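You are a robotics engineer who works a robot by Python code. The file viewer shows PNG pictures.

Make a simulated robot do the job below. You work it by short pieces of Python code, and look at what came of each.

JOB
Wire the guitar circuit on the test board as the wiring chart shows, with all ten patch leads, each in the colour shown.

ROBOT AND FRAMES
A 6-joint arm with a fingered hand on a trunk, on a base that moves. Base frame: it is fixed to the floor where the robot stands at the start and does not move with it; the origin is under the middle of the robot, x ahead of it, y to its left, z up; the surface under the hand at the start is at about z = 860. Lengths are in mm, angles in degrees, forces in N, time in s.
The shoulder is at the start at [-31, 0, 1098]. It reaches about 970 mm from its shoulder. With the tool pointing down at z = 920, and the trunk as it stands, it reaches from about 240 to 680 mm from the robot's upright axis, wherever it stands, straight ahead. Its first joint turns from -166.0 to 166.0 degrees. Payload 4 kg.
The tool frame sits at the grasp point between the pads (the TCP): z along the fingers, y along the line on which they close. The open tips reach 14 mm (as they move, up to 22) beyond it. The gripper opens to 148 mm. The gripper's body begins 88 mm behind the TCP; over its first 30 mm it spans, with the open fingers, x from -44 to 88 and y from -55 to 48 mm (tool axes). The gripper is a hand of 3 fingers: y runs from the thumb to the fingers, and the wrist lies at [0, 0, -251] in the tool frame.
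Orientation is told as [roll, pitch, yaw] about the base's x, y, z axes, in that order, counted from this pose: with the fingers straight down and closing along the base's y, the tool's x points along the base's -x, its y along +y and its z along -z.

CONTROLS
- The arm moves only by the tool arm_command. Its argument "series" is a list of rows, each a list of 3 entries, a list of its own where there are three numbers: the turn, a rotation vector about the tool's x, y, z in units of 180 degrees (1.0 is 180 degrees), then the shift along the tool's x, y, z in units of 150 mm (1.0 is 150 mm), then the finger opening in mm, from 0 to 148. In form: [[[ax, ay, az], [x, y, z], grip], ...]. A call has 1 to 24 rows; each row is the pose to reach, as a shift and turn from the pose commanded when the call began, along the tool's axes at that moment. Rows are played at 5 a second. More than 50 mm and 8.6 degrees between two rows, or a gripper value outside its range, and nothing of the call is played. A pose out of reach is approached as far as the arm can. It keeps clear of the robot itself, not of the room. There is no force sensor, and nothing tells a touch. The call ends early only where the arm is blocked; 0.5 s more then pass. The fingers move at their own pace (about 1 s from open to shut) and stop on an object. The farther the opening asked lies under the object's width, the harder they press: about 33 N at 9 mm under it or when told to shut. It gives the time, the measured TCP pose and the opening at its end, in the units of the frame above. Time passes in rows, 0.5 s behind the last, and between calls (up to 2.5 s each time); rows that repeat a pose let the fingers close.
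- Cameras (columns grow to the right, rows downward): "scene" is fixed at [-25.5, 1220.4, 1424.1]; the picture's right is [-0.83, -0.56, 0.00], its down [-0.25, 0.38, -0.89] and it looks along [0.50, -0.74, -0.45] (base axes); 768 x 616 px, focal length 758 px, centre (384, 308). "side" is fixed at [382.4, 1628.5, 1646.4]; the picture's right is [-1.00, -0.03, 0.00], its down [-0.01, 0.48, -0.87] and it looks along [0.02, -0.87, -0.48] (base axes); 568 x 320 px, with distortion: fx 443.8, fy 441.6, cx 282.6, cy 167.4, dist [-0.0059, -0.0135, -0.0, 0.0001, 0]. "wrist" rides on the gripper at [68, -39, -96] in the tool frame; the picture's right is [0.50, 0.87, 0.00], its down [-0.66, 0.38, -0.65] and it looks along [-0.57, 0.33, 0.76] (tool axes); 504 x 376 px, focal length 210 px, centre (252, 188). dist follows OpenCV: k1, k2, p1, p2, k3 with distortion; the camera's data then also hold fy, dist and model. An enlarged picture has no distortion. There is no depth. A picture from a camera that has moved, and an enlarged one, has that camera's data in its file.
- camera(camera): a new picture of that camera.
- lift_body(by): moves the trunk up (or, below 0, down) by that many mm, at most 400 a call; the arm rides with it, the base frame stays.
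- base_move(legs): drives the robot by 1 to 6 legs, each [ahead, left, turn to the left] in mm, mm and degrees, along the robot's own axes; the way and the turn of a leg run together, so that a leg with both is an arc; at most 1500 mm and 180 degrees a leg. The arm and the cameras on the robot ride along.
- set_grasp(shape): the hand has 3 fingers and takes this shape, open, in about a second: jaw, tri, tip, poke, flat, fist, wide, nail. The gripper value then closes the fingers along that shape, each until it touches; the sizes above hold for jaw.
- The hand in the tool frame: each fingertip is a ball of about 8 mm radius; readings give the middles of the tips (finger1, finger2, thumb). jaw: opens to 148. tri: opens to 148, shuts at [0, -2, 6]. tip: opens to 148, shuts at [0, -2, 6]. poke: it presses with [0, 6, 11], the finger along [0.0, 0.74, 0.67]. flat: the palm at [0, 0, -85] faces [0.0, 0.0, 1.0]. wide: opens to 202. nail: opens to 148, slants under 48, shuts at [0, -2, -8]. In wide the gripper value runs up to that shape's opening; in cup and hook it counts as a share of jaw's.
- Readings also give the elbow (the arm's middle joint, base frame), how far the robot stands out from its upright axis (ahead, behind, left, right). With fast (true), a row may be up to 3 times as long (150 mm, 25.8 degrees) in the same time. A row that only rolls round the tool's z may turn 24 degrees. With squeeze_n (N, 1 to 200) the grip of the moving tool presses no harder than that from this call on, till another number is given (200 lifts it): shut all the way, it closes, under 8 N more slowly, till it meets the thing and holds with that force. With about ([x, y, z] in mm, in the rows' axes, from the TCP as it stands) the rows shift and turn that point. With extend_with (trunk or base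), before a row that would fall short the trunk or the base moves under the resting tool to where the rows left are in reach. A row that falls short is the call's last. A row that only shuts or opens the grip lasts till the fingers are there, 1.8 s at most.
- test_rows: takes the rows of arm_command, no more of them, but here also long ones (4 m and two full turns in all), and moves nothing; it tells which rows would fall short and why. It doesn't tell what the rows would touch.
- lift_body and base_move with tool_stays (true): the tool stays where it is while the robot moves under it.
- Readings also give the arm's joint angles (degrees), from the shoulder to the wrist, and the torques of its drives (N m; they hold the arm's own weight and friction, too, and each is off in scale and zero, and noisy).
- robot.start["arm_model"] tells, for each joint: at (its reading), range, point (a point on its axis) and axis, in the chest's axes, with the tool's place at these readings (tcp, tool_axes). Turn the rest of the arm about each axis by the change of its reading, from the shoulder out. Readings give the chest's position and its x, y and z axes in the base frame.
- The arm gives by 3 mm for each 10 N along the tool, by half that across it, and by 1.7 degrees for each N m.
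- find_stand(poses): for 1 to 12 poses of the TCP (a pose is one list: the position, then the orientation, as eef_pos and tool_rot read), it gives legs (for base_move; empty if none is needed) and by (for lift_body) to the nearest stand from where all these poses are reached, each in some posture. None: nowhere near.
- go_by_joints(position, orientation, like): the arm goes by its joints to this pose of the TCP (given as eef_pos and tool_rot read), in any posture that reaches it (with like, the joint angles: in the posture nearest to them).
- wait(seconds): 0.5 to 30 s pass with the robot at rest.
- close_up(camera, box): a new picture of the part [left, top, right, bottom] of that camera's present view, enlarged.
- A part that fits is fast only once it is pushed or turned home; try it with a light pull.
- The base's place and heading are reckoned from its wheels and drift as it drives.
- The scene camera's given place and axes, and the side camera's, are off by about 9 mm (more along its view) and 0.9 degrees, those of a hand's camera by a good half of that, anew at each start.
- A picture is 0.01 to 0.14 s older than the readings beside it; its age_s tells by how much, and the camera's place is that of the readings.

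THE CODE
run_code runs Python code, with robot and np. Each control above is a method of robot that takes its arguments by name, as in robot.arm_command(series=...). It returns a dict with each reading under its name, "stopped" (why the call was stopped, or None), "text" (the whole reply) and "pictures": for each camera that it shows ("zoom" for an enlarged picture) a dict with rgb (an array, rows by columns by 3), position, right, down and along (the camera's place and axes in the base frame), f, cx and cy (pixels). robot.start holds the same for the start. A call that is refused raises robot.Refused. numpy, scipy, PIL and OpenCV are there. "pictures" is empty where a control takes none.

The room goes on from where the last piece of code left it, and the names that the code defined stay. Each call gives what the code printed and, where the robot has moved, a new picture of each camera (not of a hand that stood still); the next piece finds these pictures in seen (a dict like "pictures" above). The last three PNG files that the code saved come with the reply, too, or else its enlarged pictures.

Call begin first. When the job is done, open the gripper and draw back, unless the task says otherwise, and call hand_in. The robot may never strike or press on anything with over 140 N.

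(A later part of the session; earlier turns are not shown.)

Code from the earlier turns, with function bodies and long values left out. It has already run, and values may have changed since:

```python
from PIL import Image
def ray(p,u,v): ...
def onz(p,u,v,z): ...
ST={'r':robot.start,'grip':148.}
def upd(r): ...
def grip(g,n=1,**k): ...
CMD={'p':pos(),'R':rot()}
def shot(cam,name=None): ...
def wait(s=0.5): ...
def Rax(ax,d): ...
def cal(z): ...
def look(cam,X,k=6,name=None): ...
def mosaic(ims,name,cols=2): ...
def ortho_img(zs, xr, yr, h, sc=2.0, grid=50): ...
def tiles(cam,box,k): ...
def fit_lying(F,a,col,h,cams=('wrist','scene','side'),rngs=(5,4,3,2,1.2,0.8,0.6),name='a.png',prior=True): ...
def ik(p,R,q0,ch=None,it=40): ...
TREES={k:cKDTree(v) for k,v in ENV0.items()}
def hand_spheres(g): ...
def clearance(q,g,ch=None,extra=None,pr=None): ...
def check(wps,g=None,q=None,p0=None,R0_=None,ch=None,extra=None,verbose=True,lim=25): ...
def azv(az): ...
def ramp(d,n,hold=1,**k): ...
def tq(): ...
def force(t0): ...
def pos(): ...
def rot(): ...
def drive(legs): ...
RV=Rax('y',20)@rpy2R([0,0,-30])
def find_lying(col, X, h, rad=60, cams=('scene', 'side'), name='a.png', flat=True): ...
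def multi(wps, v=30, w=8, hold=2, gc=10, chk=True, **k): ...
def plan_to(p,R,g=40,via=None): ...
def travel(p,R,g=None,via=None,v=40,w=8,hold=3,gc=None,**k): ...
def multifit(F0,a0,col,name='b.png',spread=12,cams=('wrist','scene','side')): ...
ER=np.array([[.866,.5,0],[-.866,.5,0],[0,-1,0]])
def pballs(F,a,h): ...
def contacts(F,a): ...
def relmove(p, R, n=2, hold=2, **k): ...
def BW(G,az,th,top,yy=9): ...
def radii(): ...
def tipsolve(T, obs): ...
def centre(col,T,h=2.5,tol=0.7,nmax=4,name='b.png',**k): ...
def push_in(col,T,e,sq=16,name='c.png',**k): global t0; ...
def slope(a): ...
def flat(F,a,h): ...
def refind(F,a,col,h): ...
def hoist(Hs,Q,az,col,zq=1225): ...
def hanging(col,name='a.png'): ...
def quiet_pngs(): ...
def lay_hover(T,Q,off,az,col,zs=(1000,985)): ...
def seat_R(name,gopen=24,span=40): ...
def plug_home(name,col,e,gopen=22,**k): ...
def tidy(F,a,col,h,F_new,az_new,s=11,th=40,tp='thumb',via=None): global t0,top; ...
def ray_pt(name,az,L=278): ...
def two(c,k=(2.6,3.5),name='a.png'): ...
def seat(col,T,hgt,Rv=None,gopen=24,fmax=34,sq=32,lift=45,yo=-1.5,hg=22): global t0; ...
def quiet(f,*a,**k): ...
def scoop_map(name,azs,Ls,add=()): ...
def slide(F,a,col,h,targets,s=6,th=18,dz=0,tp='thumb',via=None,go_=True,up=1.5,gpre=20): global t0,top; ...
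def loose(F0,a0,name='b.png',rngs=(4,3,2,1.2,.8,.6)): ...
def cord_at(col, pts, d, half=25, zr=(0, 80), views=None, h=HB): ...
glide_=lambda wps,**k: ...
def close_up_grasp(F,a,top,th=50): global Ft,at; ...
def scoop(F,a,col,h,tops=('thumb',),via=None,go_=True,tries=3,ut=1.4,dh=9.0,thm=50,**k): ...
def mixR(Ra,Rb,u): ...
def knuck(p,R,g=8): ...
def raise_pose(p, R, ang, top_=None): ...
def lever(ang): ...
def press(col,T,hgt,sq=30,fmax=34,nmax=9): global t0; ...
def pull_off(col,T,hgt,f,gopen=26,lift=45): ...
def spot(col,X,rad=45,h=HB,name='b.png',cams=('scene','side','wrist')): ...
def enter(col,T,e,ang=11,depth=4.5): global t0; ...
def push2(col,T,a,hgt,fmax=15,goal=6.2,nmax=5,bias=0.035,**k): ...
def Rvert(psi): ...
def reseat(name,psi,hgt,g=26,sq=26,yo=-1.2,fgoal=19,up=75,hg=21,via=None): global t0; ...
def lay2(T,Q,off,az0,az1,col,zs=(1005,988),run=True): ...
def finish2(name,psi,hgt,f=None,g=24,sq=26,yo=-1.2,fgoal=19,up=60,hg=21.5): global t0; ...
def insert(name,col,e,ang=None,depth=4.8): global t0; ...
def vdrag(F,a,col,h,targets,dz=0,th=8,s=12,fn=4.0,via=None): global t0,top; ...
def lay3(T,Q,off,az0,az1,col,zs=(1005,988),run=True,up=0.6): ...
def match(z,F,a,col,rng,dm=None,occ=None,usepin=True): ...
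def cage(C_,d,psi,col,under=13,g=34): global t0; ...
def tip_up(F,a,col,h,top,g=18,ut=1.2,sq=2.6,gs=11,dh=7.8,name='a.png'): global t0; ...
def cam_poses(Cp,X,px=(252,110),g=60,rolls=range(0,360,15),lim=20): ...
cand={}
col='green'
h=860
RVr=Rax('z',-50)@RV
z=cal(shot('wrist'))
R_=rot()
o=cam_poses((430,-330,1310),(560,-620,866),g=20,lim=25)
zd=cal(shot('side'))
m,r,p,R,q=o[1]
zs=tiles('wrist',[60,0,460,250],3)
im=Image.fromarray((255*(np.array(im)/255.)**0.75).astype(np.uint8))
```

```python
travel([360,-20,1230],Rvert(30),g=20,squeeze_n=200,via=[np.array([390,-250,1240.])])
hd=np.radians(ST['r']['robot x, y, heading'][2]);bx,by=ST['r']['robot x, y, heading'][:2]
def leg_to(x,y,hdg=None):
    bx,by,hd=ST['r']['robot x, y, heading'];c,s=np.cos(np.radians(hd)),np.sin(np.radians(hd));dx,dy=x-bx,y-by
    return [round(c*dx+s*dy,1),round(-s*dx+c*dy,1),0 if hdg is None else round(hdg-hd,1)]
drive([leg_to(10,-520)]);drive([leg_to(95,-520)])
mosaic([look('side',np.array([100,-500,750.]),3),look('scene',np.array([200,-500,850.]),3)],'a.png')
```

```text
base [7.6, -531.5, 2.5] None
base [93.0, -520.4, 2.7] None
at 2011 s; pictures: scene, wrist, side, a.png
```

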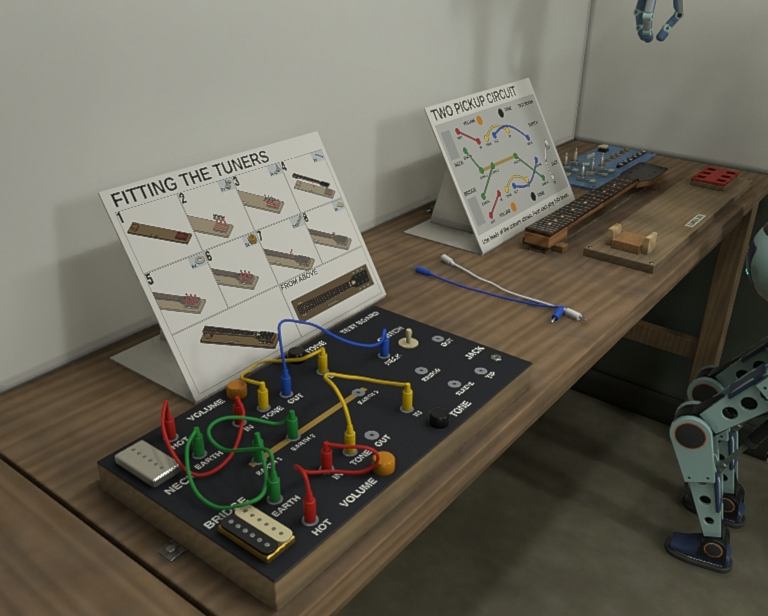

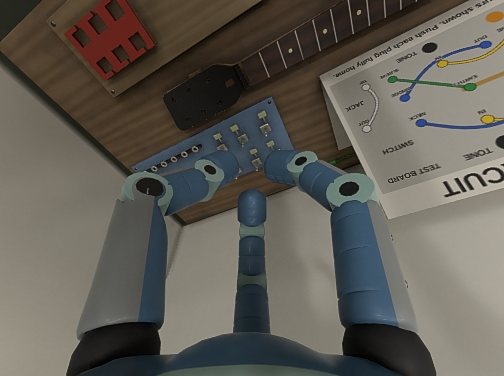

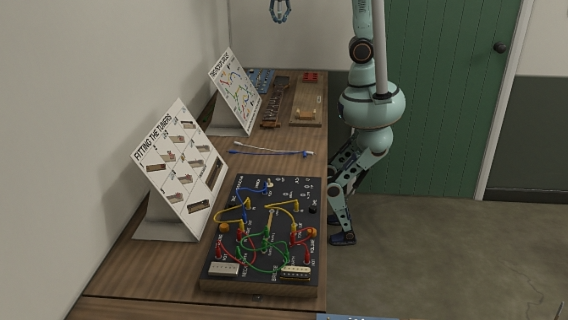

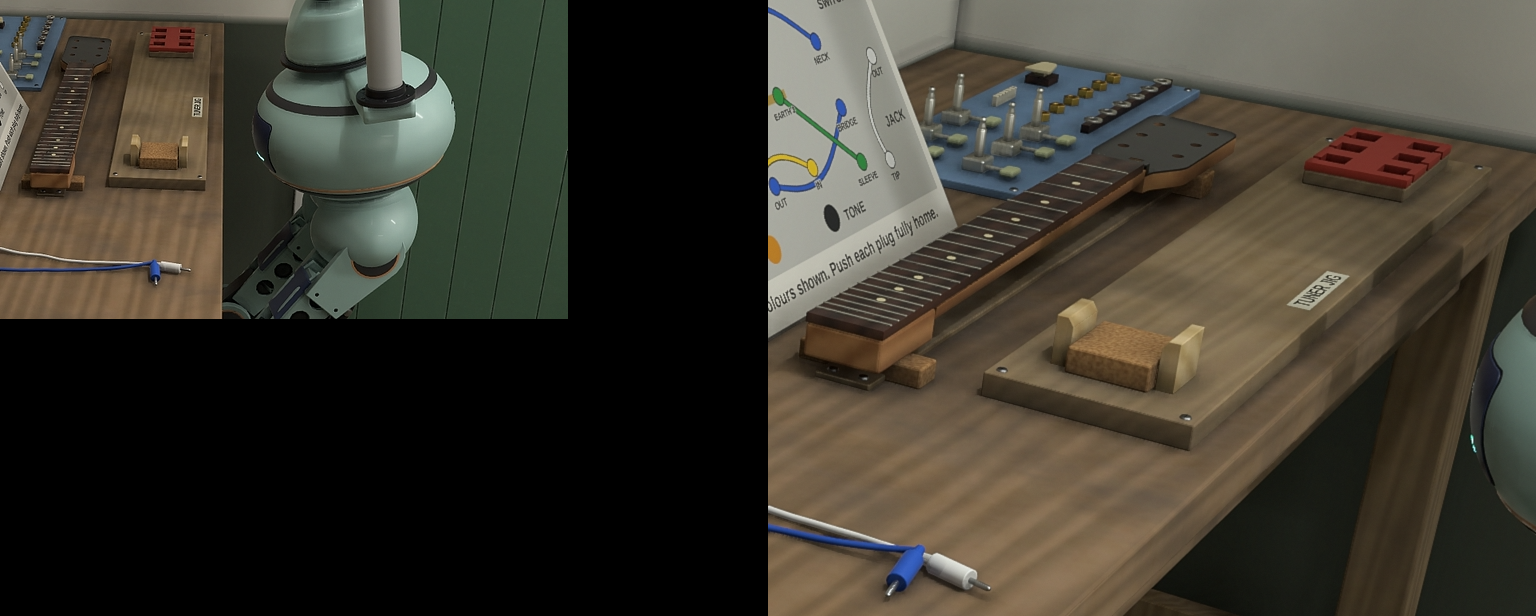

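```python
from scipy.spatial import cKDTree
pts=[[x+0.066*(y+535),y,872] for x in range(522,682,6) for y in range(-950,-532,6)]
for x,y in((656,-586),(651,-646),(648,-705),(580,-580),(575,-640),(573,-698)):
    pts+=[[x,y,z] for z in range(872,916,4)]+[[x+dx,y+dy,888] for dx in(-45,-30,-12,0,12) for dy in(-12,0,12)]
TREES['tray']=cKDTree(np.array(pts,float))
TREES['sidewall']=cKDTree(np.array([[x,-935-0.066*(x-200),z] for x in range(0,800,25) for z in range(860,1700,25)],float))
TREES['head']=cKDTree(np.array([[x,y,905] for x in range(400,500,8) for y in range(-765,-590,8)]+[[x,y,900] for x in range(230,335,8) for y in range(-825,-670,8)],float))
for Cp in ((680,-570,1150),(700,-560,1100)):
    o=cam_poses(Cp,(745,-485,866),g=30,lim=20,px=(252,90));cand[Cp]=o;print(Cp,[(m,r,p.round(0).tolist(),q.round(0).tolist()) for m,r,p,R,q in o[:4]])
```

```text
(680, -570, 1150) [(79, 0, [662.0, -564.0, 1021.0], [19.0, 21.0, 97.0, 50.0, 45.0, 37.0]), (71, 15, [656.0, -551.0, 1023.0], [17.0, 18.0, 102.0, 49.0, 39.0, 54.0]), (64, 345, [672.0, -574.0, 1020.0], [21.0, 25.0, 91.0, 49.0, 52.0, 24.0]), (58, 30, [653.0, -538.0, 1027.0], [13.0, 16.0, 104.0, 44.0, 34.0, 75.0])]
(700, -560, 1100) [(51, 30, [670.0, -534.0, 976.0], [14.0, 24.0, 100.0, 51.0, 35.0, 60.0]), (45, 15, [675.0, -547.0, 973.0], [17.0, 27.0, 97.0, 52.0, 41.0, 42.0]), (39, 345, [694.0, -567.0, 970.0], [20.0, 34.0, 84.0, 48.0, 55.0, 16.0]), (37, 45, [668.0, -520.0, 980.0], [10.0, 22.0, 102.0, 44.0, 30.0, 82.0])]
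at 2011 s; pictures: none, as the robot has not moved
```

```python
m,r,p,R,q=cand[(680,-570,1150)][0];travel(p,R,g=30,v=30)
zs=tiles('wrist',[60,0,460,170],3);im=ortho_img(zs,(600,830),(-680,-340),863,3.5);im=Image.fromarray((255*(np.array(im)/255.)**0.7).astype(np.uint8));im.save('a.png')
F,a=find_lying(col,(752,-472),866,45,('wrist',),'b.png')
```

```text
fit F [ 750.68 -481.2   866.  ] a [-0.05 -1.    0.  ] [[28, 16, 0, 0]] 0.07
az -93
at 2015 s; pictures: scene, wrist, side, a.png, b.png
```

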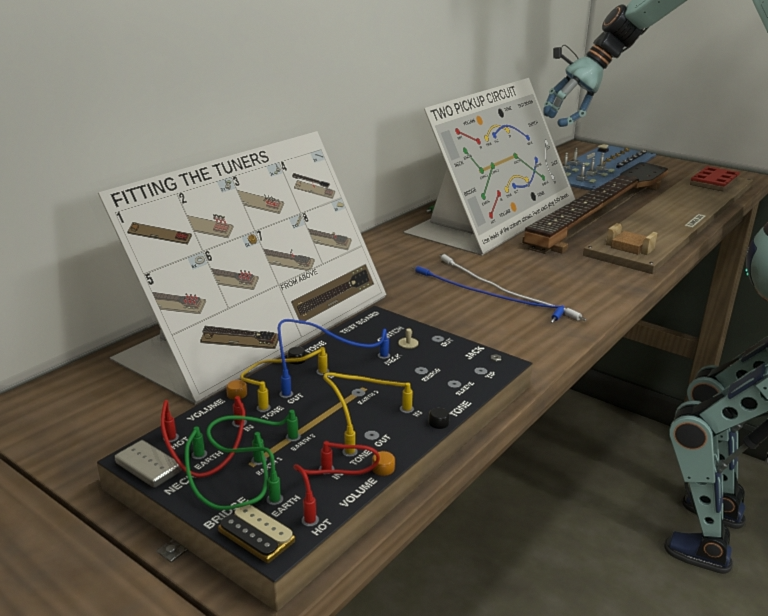

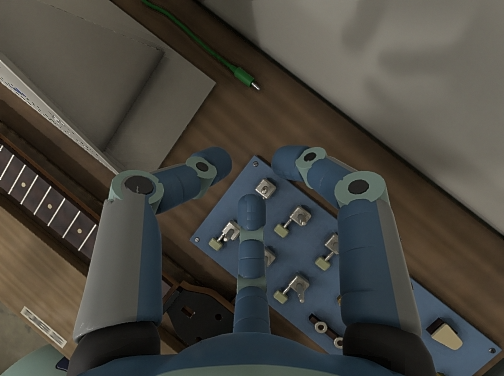

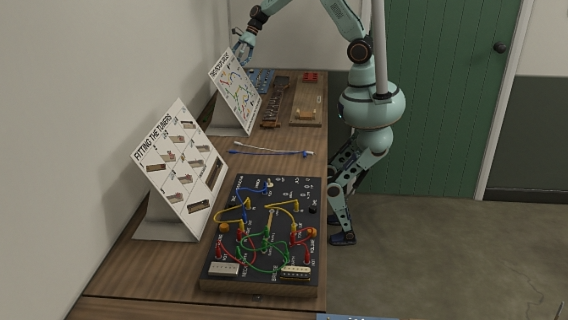

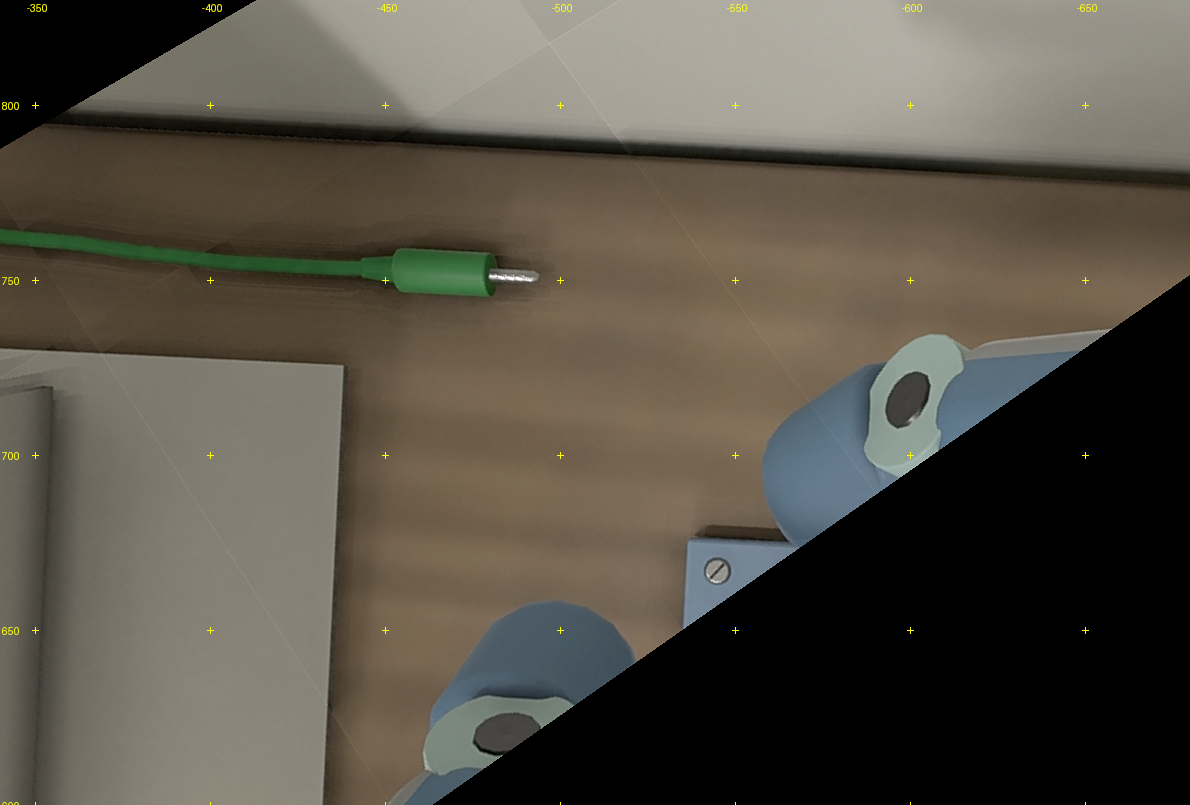

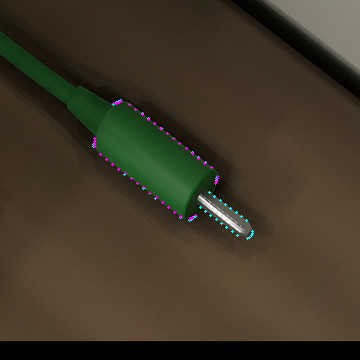

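```python
F,a=flat(F,a,h);G=F-a*13;G[2]=h+10
TREES['foot1']=cKDTree(np.array([[x,-438+0.066*(726-x),863] for x in range(560,728,4)]+[[726+0.066*(y+438),y,863] for y in range(-438,-20,4)],float))
for tp in('thumb','f1','f2'):
  for be,th in((55,25),(62,25),(70,25),(62,32),(70,35)):
    p,R=BW(G,be,th,tp,yy=10.5)
    try: wps=quiet(plan_to,p+[0,0,60],R,22)
    except Exception: print(tp,be,th,'no way');continue
    ok,c,q=check(wps+[(p,R)],g=22,verbose=False);print(tp,be,th,ok,{k:round(v) for k,v in c.items() if v<25},q.round(0))
```

```text
thumb 55 25 no way
thumb 62 25 no way
thumb 70 25 no way
thumb 62 32 no way
thumb 70 35 no way
f1 55 25 True {'stand1': 12, 'foot1': 13, 'wall': 6, 'table': 0} [  5.  47.  69.  31.  45. -18.]
f1 62 25 no way
f1 70 25 no way
f1 62 32 no way
f1 70 35 no way
f2 55 25 True {'foot1': 13, 'wall': 4, 'table': 0} [   5.   47.   69.   31.   45. -138.]
f2 62 25 no way
f2 70 25 no way
f2 62 32 no way
f2 70 35 no way
at 2015 s; pictures: none, as the robot has not moved
```

```python
def wallc(p,R,g):
    hs=hand_spheres(g);X=p+hs[:,:3]@R.T;d=820+0.066*X[:,1]-X[:,0]-hs[:,3];i=np.argmin(d);return round(d[i],1),hs[i,:3].round(0).tolist()
for tp in('thumb','f1','f2'):
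  for be,th in((40,25),(48,25),(55,25),(62,25),(55,32),(62,32),(62,40)):
    p,R=BW(G,be,th,tp,yy=10.5);q,e=ik(p,R,np.array([5,47,69,31,45,{'thumb':102,'f1':-18,'f2':-138}[tp]],float));c=clearance(q,22,pr=(p,R))
    print(tp,be,th,round(e,1),wallc(p,R,22),{k:round(v) for k,v in c.items() if v<25})
```

```text
thumb 40 25 0.1 (np.float64(-35.0), [75.0, -43.0, -107.0]) {'foot1': 13, 'wall': -35, 'table': 0}
thumb 48 25 0.0 (np.float64(-42.0), [75.0, -43.0, -107.0]) {'foot1': 13, 'wall': -42, 'table': 0}
thumb 55 25 0.0 (np.float64(-47.1), [75.0, -43.0, -107.0]) {'foot1': 13, 'wall': -47, 'table': 0}
thumb 62 25 0.0 (np.float64(-51.2), [75.0, -43.0, -107.0]) {'foot1': 15, 'wall': -51, 'table': 0}
thumb 55 32 0.1 (np.float64(-39.2), [75.0, -43.0, -107.0]) {'foot1': 13, 'wall': -39, 'table': 0}
thumb 62 32 0.0 (np.float64(-45.0), [75.0, -43.0, -107.0]) {'foot1': 15, 'wall': -45, 'table': 0}
thumb 62 40 0.1 (np.float64(-38.0), [75.0, -43.0, -107.0]) {'foot1': 15, 'wall': -38, 'table': 0}
f1 40 25 0.1 (np.float64(0.8), [42.0, 24.0, -41.0]) {'foot1': 13, 'wall': 1, 'table': 0}
f1 48 25 0.0 (np.float64(4.3), [42.0, 24.0, -41.0]) {'foot1': 13, 'wall': 4, 'table': 0}
f1 55 25 0.0 (np.float64(6.0), [-42.0, 24.0, -41.0]) {'foot1': 13, 'wall': 6, 'table': 0}
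f1 62 25 0.0 (np.float64(0.1), [-42.0, 24.0, -41.0]) {'foot1': 15, 'wall': 0, 'table': 0}
f1 55 32 0.1 (np.float64(8.1), [-42.0, 24.0, -41.0]) {'foot1': 13, 'wall': 8, 'table': 0}
f1 62 32 0.0 (np.float64(1.8), [-42.0, 24.0, -41.0]) {'foot1': 15, 'wall': 2, 'table': 0}
f1 62 40 0.1 (np.float64(3.5), [-42.0, 24.0, -41.0]) {'foot1': 15, 'wall': 4, 'table': 0}
f2 40 25 0.1 (np.float64(0.8), [-42.0, 24.0, -41.0]) {'foot1': 13, 'wall': 1, 'table': 0}
f2 48 25 0.0 (np.float64(4.3), [-42.0, 24.0, -41.0]) {'foot1': 13, 'wall': 4, 'table': 0}
f2 55 25 0.0 (np.float64(6.0), [0.0, -48.0, -41.0]) {'foot1': 13, 'wall': 6, 'table': 0}
f2 62 25 0.0 (np.float64(0.1), [0.0, -48.0, -41.0]) {'foot1': 15, 'wall': 0, 'table': 0}
f2 55 32 0.1 (np.float64(8.1), [0.0, -48.0, -41.0]) {'tray': 12, 'foot1': 13, 'wall': 8, 'table': 0}
f2 62 32 0.0 (np.float64(1.8), [0.0, -48.0, -41.0]) {'tray': 20, 'foot1': 15, 'wall': 2, 'table': 0}
f2 62 40 0.1 (np.float64(3.5), [0.0, -48.0, -41.0]) {'tray': 9, 'foot1': 15, 'wall': 4, 'table': 0}
at 2015 s; pictures: none, as the robot has not moved
```

```python
top='f2';be,th=56,30
p,R=BW(G+[-6,-4,70],be,th,top,yy=10.5);travel(p,R,g=22,v=25,w=8,squeeze_n=200,via=[p+[-20,-25,50]])
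F1,a1,info=fit_lying(F,a,col,h+6,cams=['wrist'],name='b.png')
if np.sum(info['n'])>=22 and np.linalg.norm(F1-F)<6: F,a=flat(F1,a1,h)
G=F-a*13;G[2]=h+10
relmove(*BW(G+[0,0,25],be,th,top,yy=10.5),n=4,hold=2);print(pballs(F,a,h),wallc(pos(),rot(),22))
z=look('wrist',F,1.8);mosaic([z,look('side',F+[0,0,150],4)],'a.png')
```

```text
fit F [ 750.7  -482.61  866.  ] a [-0.05 -1.   -0.  ] [[28, 16, 0, 0]] 0.06
[[-24.3, -17.7, 32.5], [-39.3, 14.5, 49.8], [-4.5, 15.7, 32.5]] (np.float64(7.4), [0.0, -48.0, -41.0])
at 2023 s; pictures: scene, wrist, side, b.png, a.png
```

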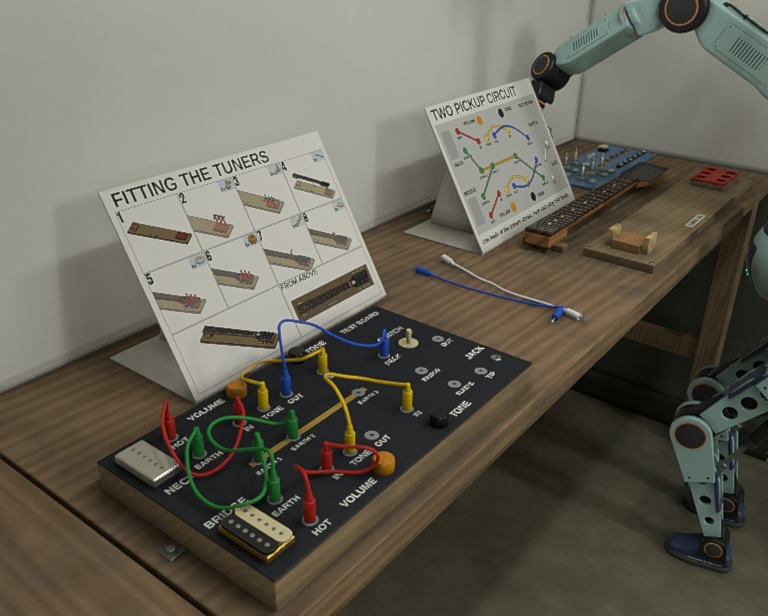

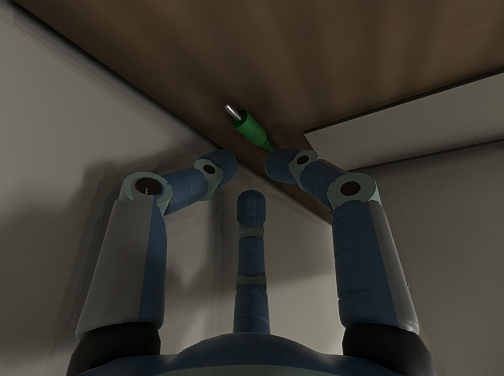

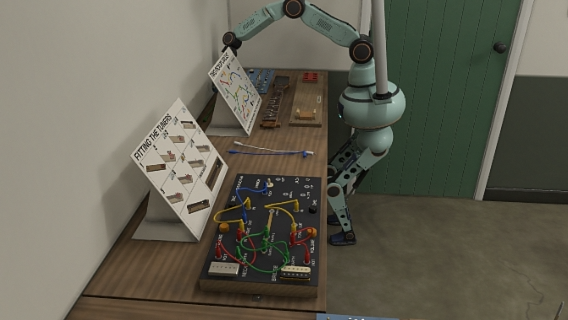

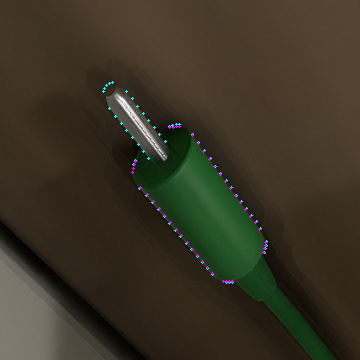

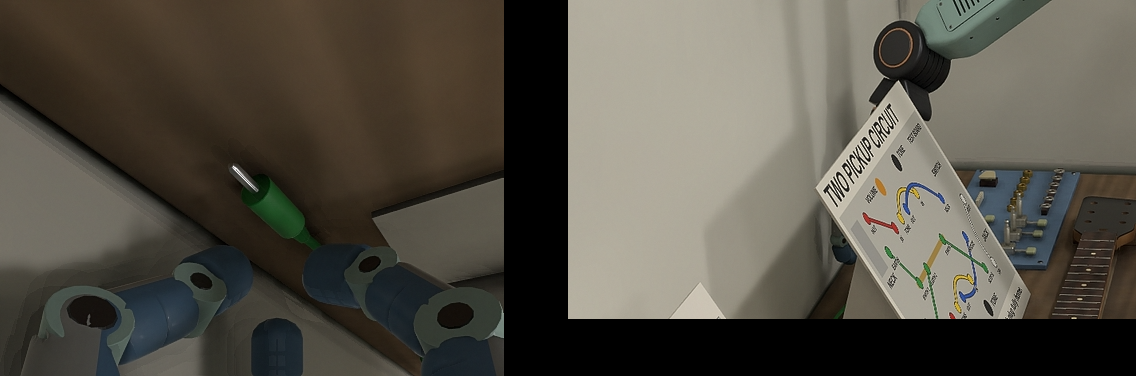

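```python
ramp([1,1,-16],2,hold=1);t0=tq();print(pballs(F,a,h))
for i in range(5):
    ramp([0,0,-4 if i==0 else -2],1,hold=1);f=force(t0);print(f.round(1),pballs(F,a,h))
    if f[2]>3 or np.linalg.norm(f[:2])>5: break
z0=look('wrist',F,2.2)
grip(6,2,squeeze_n=4);print(radii(),force(t0).round(1))
F2,a2,info=multifit(F,a,col,name='b.png',spread=14,cams=('wrist',));s,gp=contacts(F2,a2);mosaic([z0,look('wrist',F,2.2)],'a.png')
```

```text
[[-25.6, -15.9, 18.3], [-40.6, 16.3, 35.6], [-5.8, 17.5, 18.3]]
[ 0.   0.1 -0.3] [[-25.1, -15.0, 16.0], [-40.1, 17.2, 33.3], [-5.3, 18.4, 16.0]]
[-0.2 -0.2  0.8] [[-25.9, -15.2, 13.0], [-40.9, 17.0, 30.3], [-6.1, 18.2, 13.0]]
[-0.2 -0.2  0.4] [[-24.7, -15.6, 11.5], [-39.7, 16.6, 28.8], [-4.9, 17.8, 11.5]]
[0.2 0.1 0.2] [[-26.4, -15.7, 10.3], [-41.4, 16.5, 27.6], [-6.6, 17.8, 10.3]]
[ 0.6 -1.2  6.3] [[-26.5, -14.8, 8.7], [-41.5, 17.3, 26.1], [-7.6, 17.6, 8.9]]
[13.3  9.2 13.4] [-0.  -1.   3.1]
F [ 748.4 -478.   865.6] slope 0.5 az -110.3 [[14, 12, 0, 0]] 0.12
  s [18.9 30.9 10.5] dist [15.  16.5 15. ] gaps [ 57.  87. 216.] angle to tool 118 r [13.3  9.2 13.4]
at 2028 s; pictures: scene, wrist, side, b.png, a.png
```

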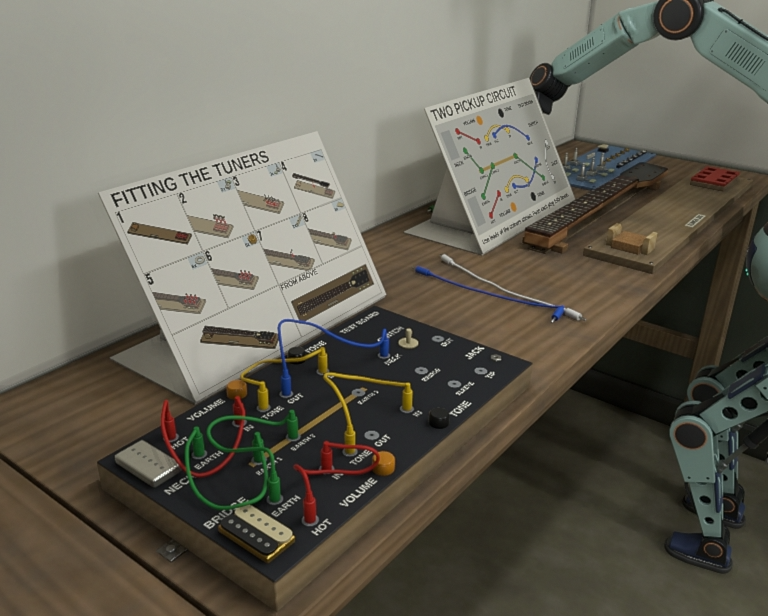

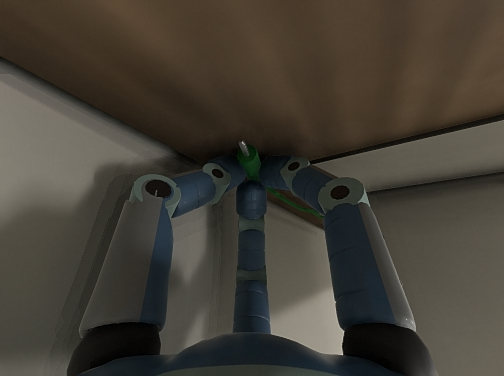

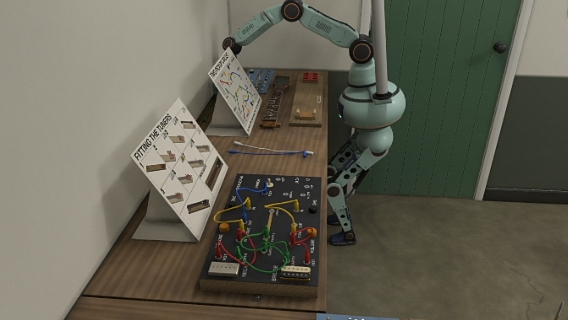

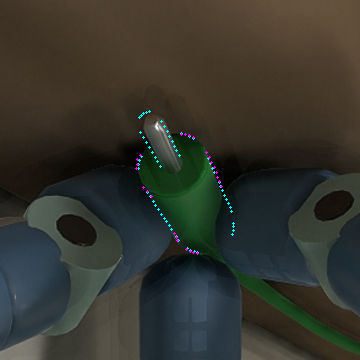

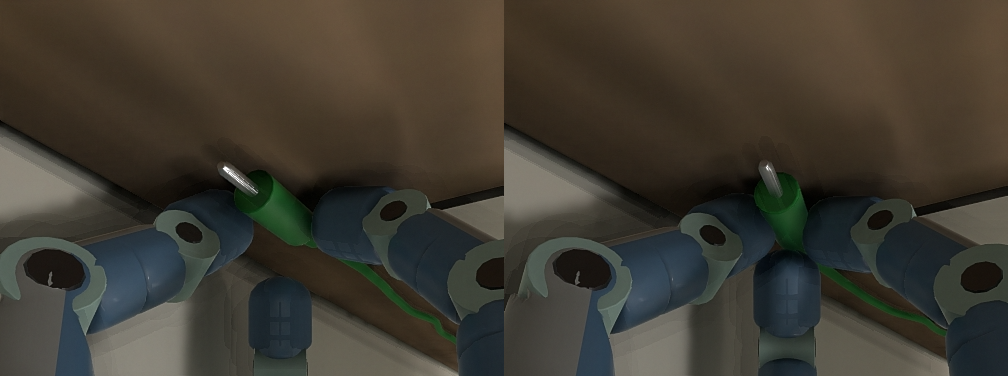

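```python
Gn=np.array([729,-520,h+11.5]);dp=CMD['p']-pos();dp[2]=0
p1,R1=BW(Gn,63,th,top,yy=9)
wps=[(CMD['p']+[0,0,3.5],CMD['R']),(p1+dp,R1)];ok,c,q=check(wps,g=10);assert ok
multi(wps,v=10,w=5,hold=1,verbose=False,chk=False);print(radii(),force(t0).round(1));z0=look('wrist',Gn,2.2)
ramp([0,0,-1.5],1,hold=0);grip(24,2,squeeze_n=200);ramp([-3,-3,55],4,hold=2)
F,a=find_lying(col,Gn,866,40,('wrist',),'b.png');mosaic([z0,look('wrist',Gn,1.5)],'a.png')
```

```text
0 q [   7.   47.   72.   40.   44. -147.]  {'tray': 18, 'foot1': 19, 'wall': 7, 'table': 2}
1 q [  13.   47.   73.   41.   50. -159.]  {'tray': 13, 'wall': 14, 'table': 2}
[11.1  6.6 11.2] [0.6 0.1 0.5]
fit F [ 723.37 -534.56  866.  ] a [-0.39 -0.92 -0.  ] [[28, 16, 0, 0]] 0.08
az -113
at 2033 s; pictures: scene, wrist, side, b.png, a.png
```

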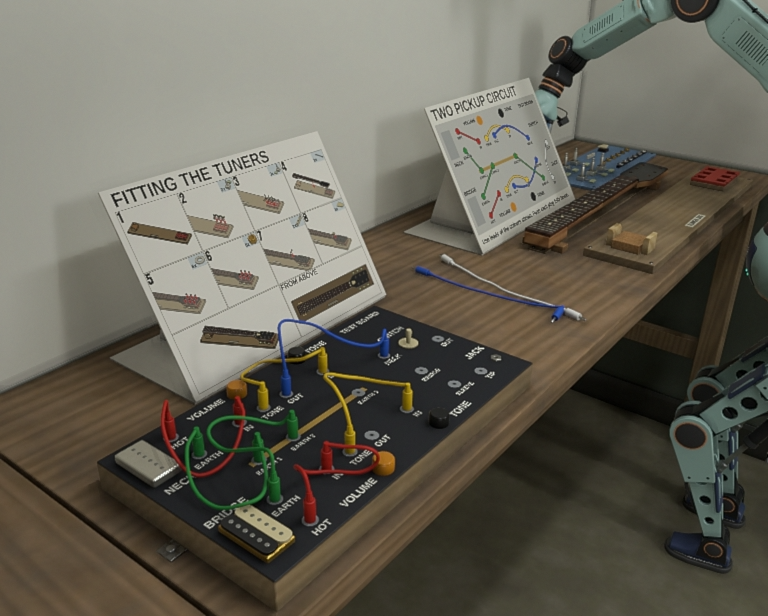

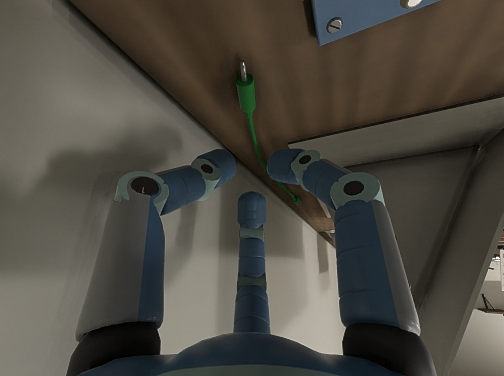

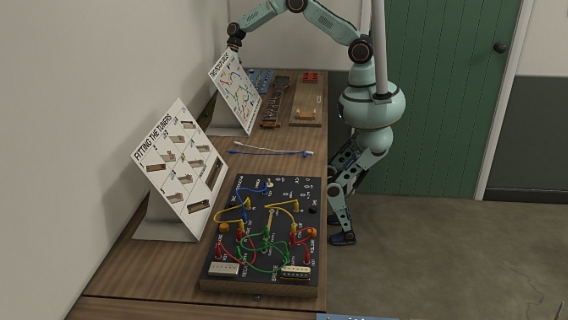

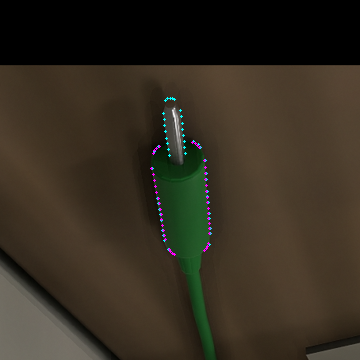

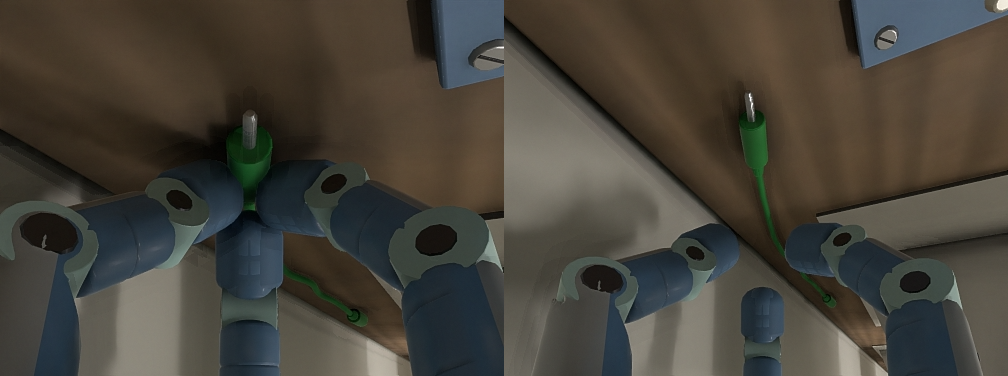

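```python
travel([600,-600,1090],Rvert(-23),g=24,v=25,via=[pos()+[-25,-25,60]])
upd(robot.set_grasp(shape='nail'))
for g_ in(48,30,22,12,0):
    grip(g_,3,squeeze_n=200);print(g_,ST['r']['finger_gap'],ST['r']['fingertips'])
    if g_==22: im1=[look('scene',pos()+[0,0,15],6),look('side',pos()+[0,0,15],6),shot('wrist')]
im2=[look('scene',pos()+[0,0,15],6),look('side',pos()+[0,0,15],6),shot('wrist')]
mosaic([Image.fromarray(i['rgb']).resize((500,int(500*i['rgb'].shape[0]/i['rgb'].shape[1]))) for i in im1+im2],'a.png',3)
```

```text
48 48.5 [[26.5, 16.3, -8.4], [-27.5, 16.0, -7.8], [0.1, -31.9, -7.7]]
30 28.7 [[19.3, 10.9, -7.9], [-20.3, 11.1, -8.1], [0.2, -23.1, -7.6]]
22 21.3 [[16.3, 9.5, -8.0], [-15.6, 9.7, -8.5], [-0.2, -18.8, -8.4]]
12 11.2 [[11.7, 6.9, -8.5], [-10.3, 6.3, -8.2], [-0.5, -14.7, -7.6]]
0 0.1 [[4.8, 3.9, -8.1], [-4.8, 2.9, -7.8], [0.3, -4.4, -9.2]]
at 2047 s; pictures: scene, wrist, side, a.png
```

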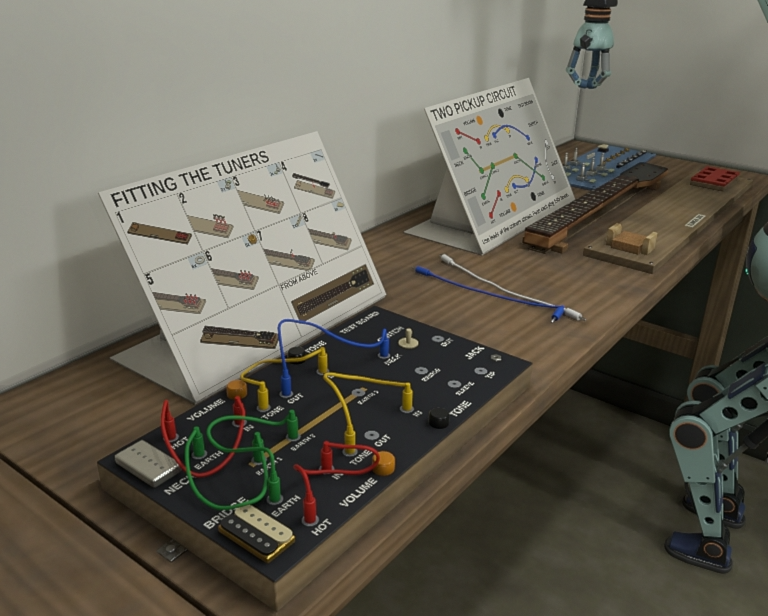

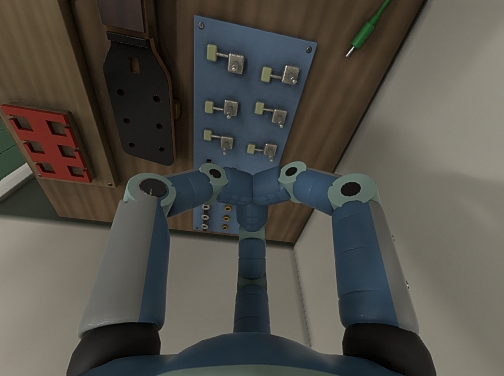

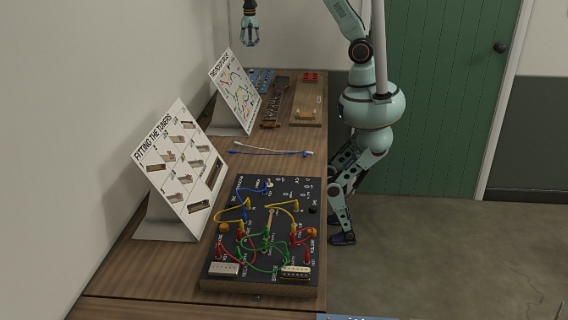

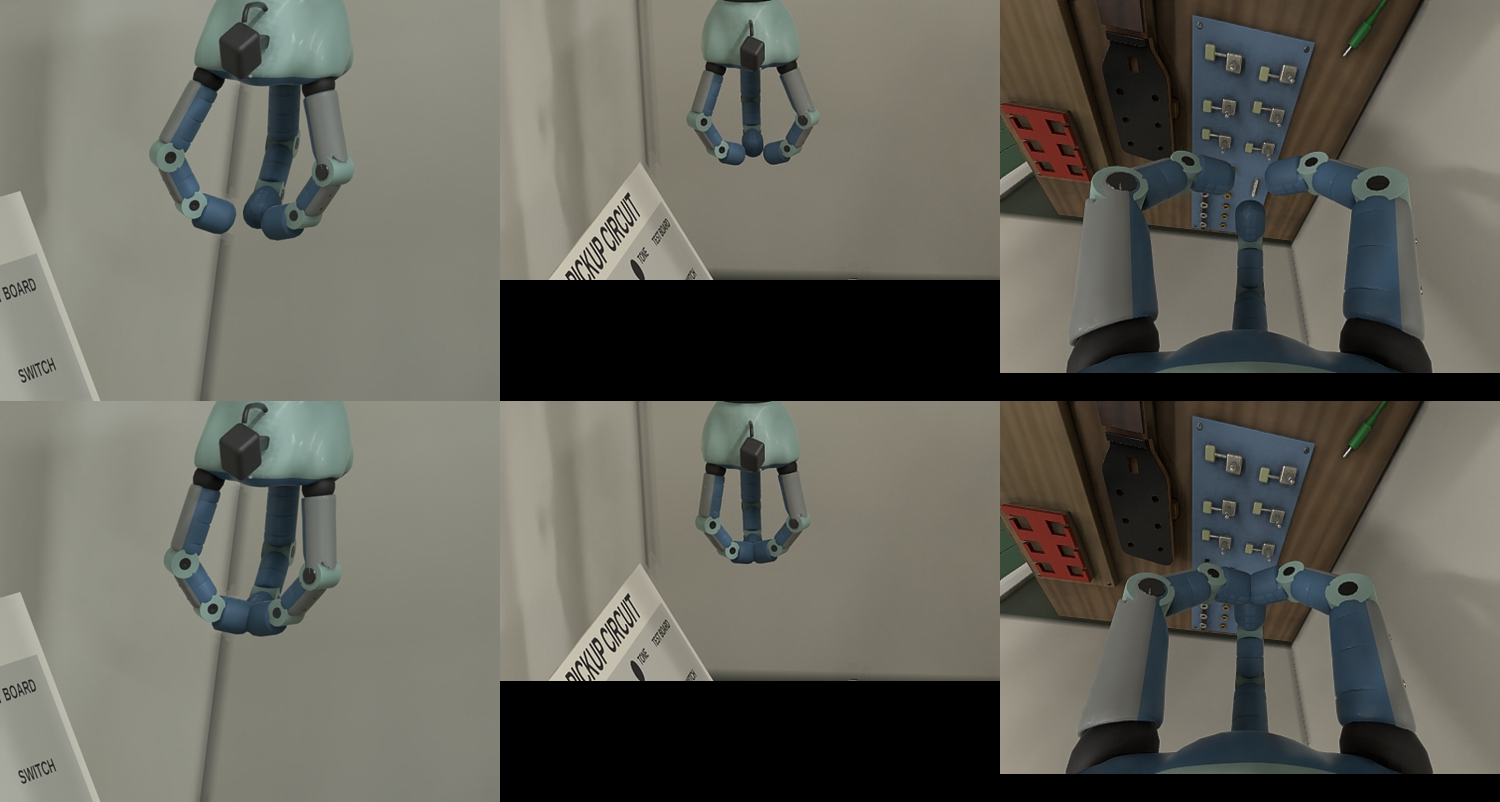

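```python
def nail_clear(p,R,g):
    r=8+g/2;sp=[]
    for e in ER: sp+=[np.r_[e*r+[0,0,-8],10],np.r_[e*(r+18)+[0,0,-15],11],np.r_[e*(r+28)+[0,0,-30],10],np.r_[e*(50+g*.32)+[0,0,-44],12.5]]
    sp=np.array(sp);X=p+sp[:,:3]@R.T;o={k:round((T_.query(X)[0]-sp[:,3]).min()) for k,T_ in TREES.items() if k in('tray','stand1','foot1')};o['wall']=round((820+0.066*X[:,1]-X[:,0]-sp[:,3]).min());return o
F,a=flat(F,a,h);Cn=F-a*13+azv(-15)*3.5;Cn[2]=h+2.5;Rn=Rvert(106)
print(Cn.round(1),nail_clear(Cn,Rn,30))
wps=plan_to(Cn+[-5,-8,70],Rn,30,via=[np.array([690,-570,1010.])]);ok,c,q=check(wps+[(Cn+[0,0,25],Rn),(Cn+[0,0,12],Rn)],g=30);assert ok
grip(30,2);multi(wps,v=25,hold=2,chk=False,verbose=False)
F1,a1,info=fit_lying(F,a,col,h+6,cams=['wrist'],name='b.png');mosaic([look('wrist',F,1.5)],'a.png')
```

```text
[ 731.8 -523.5  862.5] {'stand1': 114, 'tray': 16, 'foot1': 56, 'wall': 3}
0 q [ 10.  26.  75.   2.  71. -17.]  {}
1 q [  8.  34.  66.   1.  71. -47.]  {}
2 q [  7.  36.  64.   1.  71. -56.]  {}
3 q [  6.  41.  61.   1.  70. -77.]  {'wall': 17}
4 q [   3.   47.   56.    1.   68. -107.]  {'wall': 11}
5 q [   3.   51.   55.    0.   65. -106.]  {'wall': 6, 'table': 12}
6 q [   3.   52.   56.    0.   63. -106.]  {'tray': 23, 'wall': 6, 'table': -1}
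fit F [ 724.66 -534.26  866.  ] a [-0.39 -0.92  0.  ] [[28, 16, 0, 0]] 0.05
at 2053 s; pictures: scene, wrist, side, b.png, a.png
```

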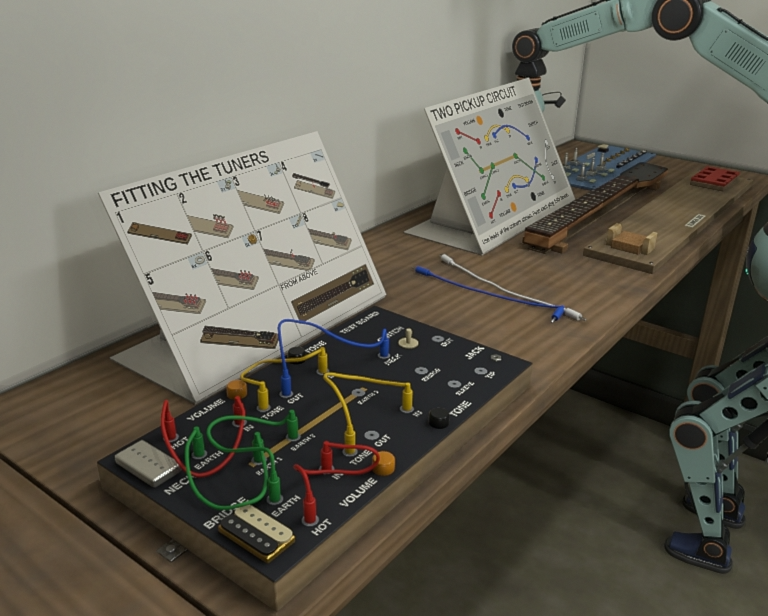

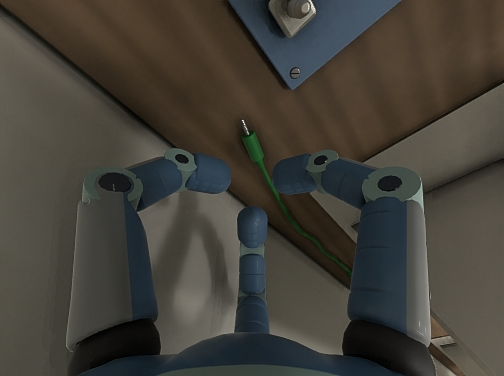

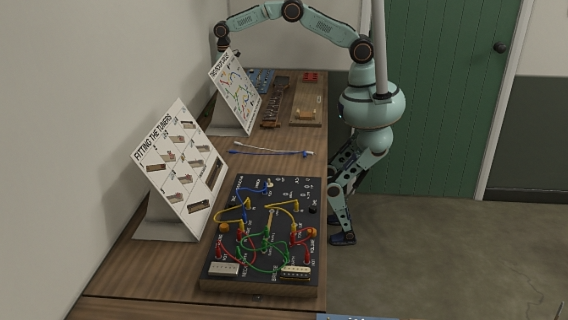

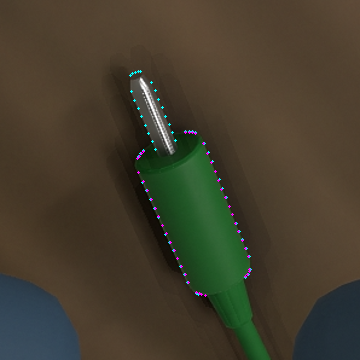

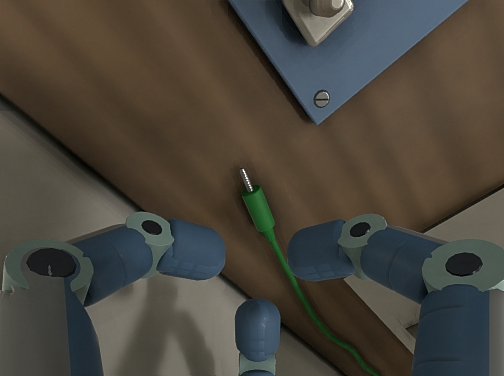

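```python
F,a=flat(F1,a1,h);Cn=F-a*13+azv(-15)*2;Cn[2]=h+2.5
def tipsw(): return pos()+np.array(ST['r']['fingertips'])@rot().T
def ptips(F,a,h):
    d=np.r_[a[:2],0];l=np.cross([0,0,1],d);v=tipsw()-np.r_[F[:2],h];return np.c_[v@d,v@l,v[:,2]].round(1).tolist()
t0=tq();relmove(Cn+[0,0,30],Rn,n=4,hold=1);print(force(t0).round(1));t0=tq();relmove(Cn+[0,0,10],Rn,n=2,hold=1);print(force(t0).round(1),ptips(F,a,h));t0=tq()
for i in range(7):
    e_=(Cn-pos())*[.6,.6,0];ramp(e_+[0,0,-5 if i==0 else -2],1,hold=1);f=force(t0);print(f.round(1),ptips(F,a,h))
    if f[2]>3 or np.linalg.norm(f[:2])>5: break
z0=look('wrist',F-a*13,2.2)
grip(0,3,squeeze_n=5);print(radii(),force(t0).round(1),ptips(F,a,h));z1=look('wrist',F-a*13,2.2)
F2,a2,info=multifit(F,a,col,name='b.png',spread=14,cams=('wrist',));mosaic([z0,z1],'a.png')
```

```text
[ 0.1 -0.1 -0.3]
[-0.1 -0.  -0.3] [[-9.1, -21.4, 19.5], [-34.1, 9.4, 19.0], [5.5, 15.3, 19.0]]
[0.1 0.1 0.6] [[-11.2, -21.1, 15.5], [-36.2, 9.8, 15.0], [3.4, 15.6, 15.0]]
[ 0.4  0.  -0.2] [[-7.9, -20.7, 14.2], [-33.0, 10.0, 13.6], [6.6, 15.9, 13.7]]
[ 0.2  0.3 -0.5] [[-11.0, -20.0, 10.3], [-36.1, 10.8, 9.6], [3.4, 16.7, 9.7]]
[0.1 0.2 0.2] [[-9.4, -21.0, 10.5], [-34.5, 9.8, 9.8], [5.0, 15.7, 9.9]]
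[ 0.5 -0.1  1.1] [[-10.2, -20.1, 8.2], [-35.3, 10.7, 7.5], [4.2, 16.6, 7.6]]
[-0.3  0.6  4.5] [[-9.5, -20.2, 7.7], [-34.4, 9.0, 8.7], [4.3, 16.7, 7.1]]
[16.1 14.2 14.8] [0.2 0.5 3.1] [[-10.6, -13.2, 8.0], [-26.6, 7.8, 6.5], [-1.8, 11.9, 7.4]]
F [ 725.1 -534.8  860.4] slope 4.2 az -110.5 [[13, 9, 0, 0]] 0.2
at 2060 s; pictures: scene, wrist, side, b.png, a.png
```

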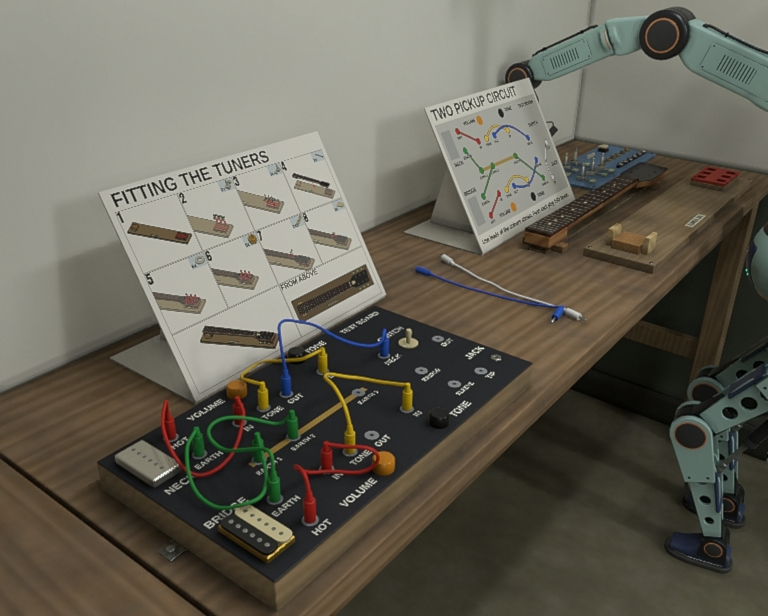

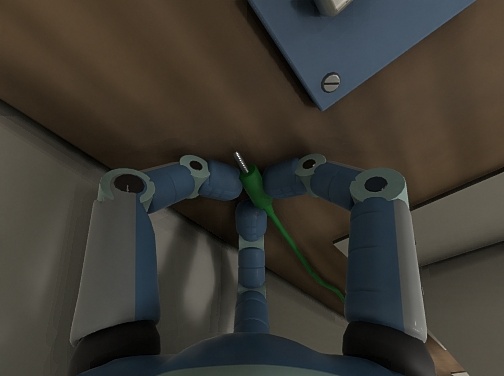

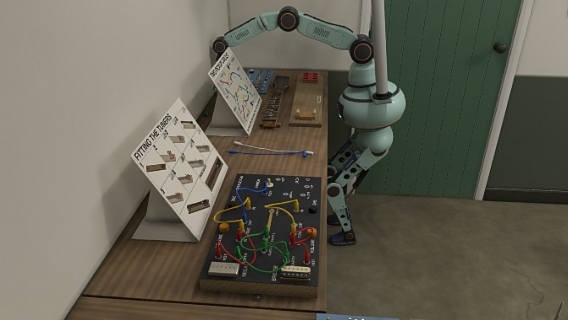

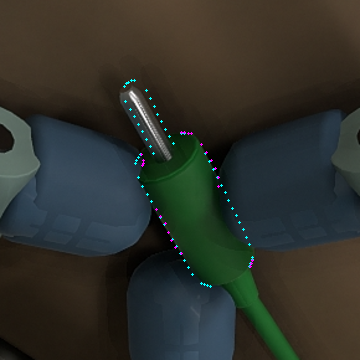

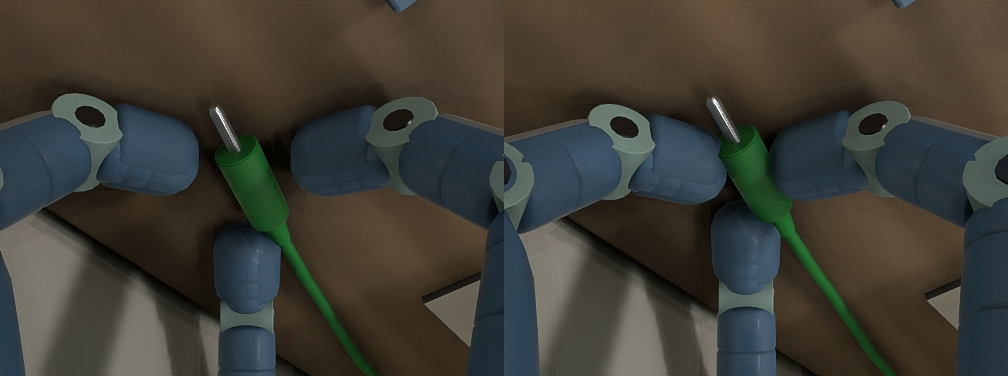

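```python
ims=[];Gc=lambda: pos()+rot()@[0,0,-5]
ramp([0,0,24],3,hold=1);print(radii(),ST['r']['fingertips']);ims.append(look('wrist',Gc(),3))
for i in range(2):
    wait(4);print(radii());ims.append(look('wrist',Gc(),3))
mosaic(ims,'a.png',3)
F2,a2,info=multifit(F+[0,0,22],a,col,name='b.png',spread=14,cams=('wrist',));print((rot().T@(F2-13*a2-pos())).round(1))
```

```text
[15.6 14.2 14.8] [[13.8, 7.3, -7.6], [-12.4, 7.0, -8.4], [0.1, -14.8, -9.3]]
[15.6 14.2 14.8]
[15.4 14.2 14.8]
F [ 725.8 -535.   878.7] slope 6.3 az -109.2 [[13, 7, 0, 0]] 0.14
[ 0.8  1.9 -0.1]
at 2069 s; pictures: scene, wrist, side, a.png, b.png
```

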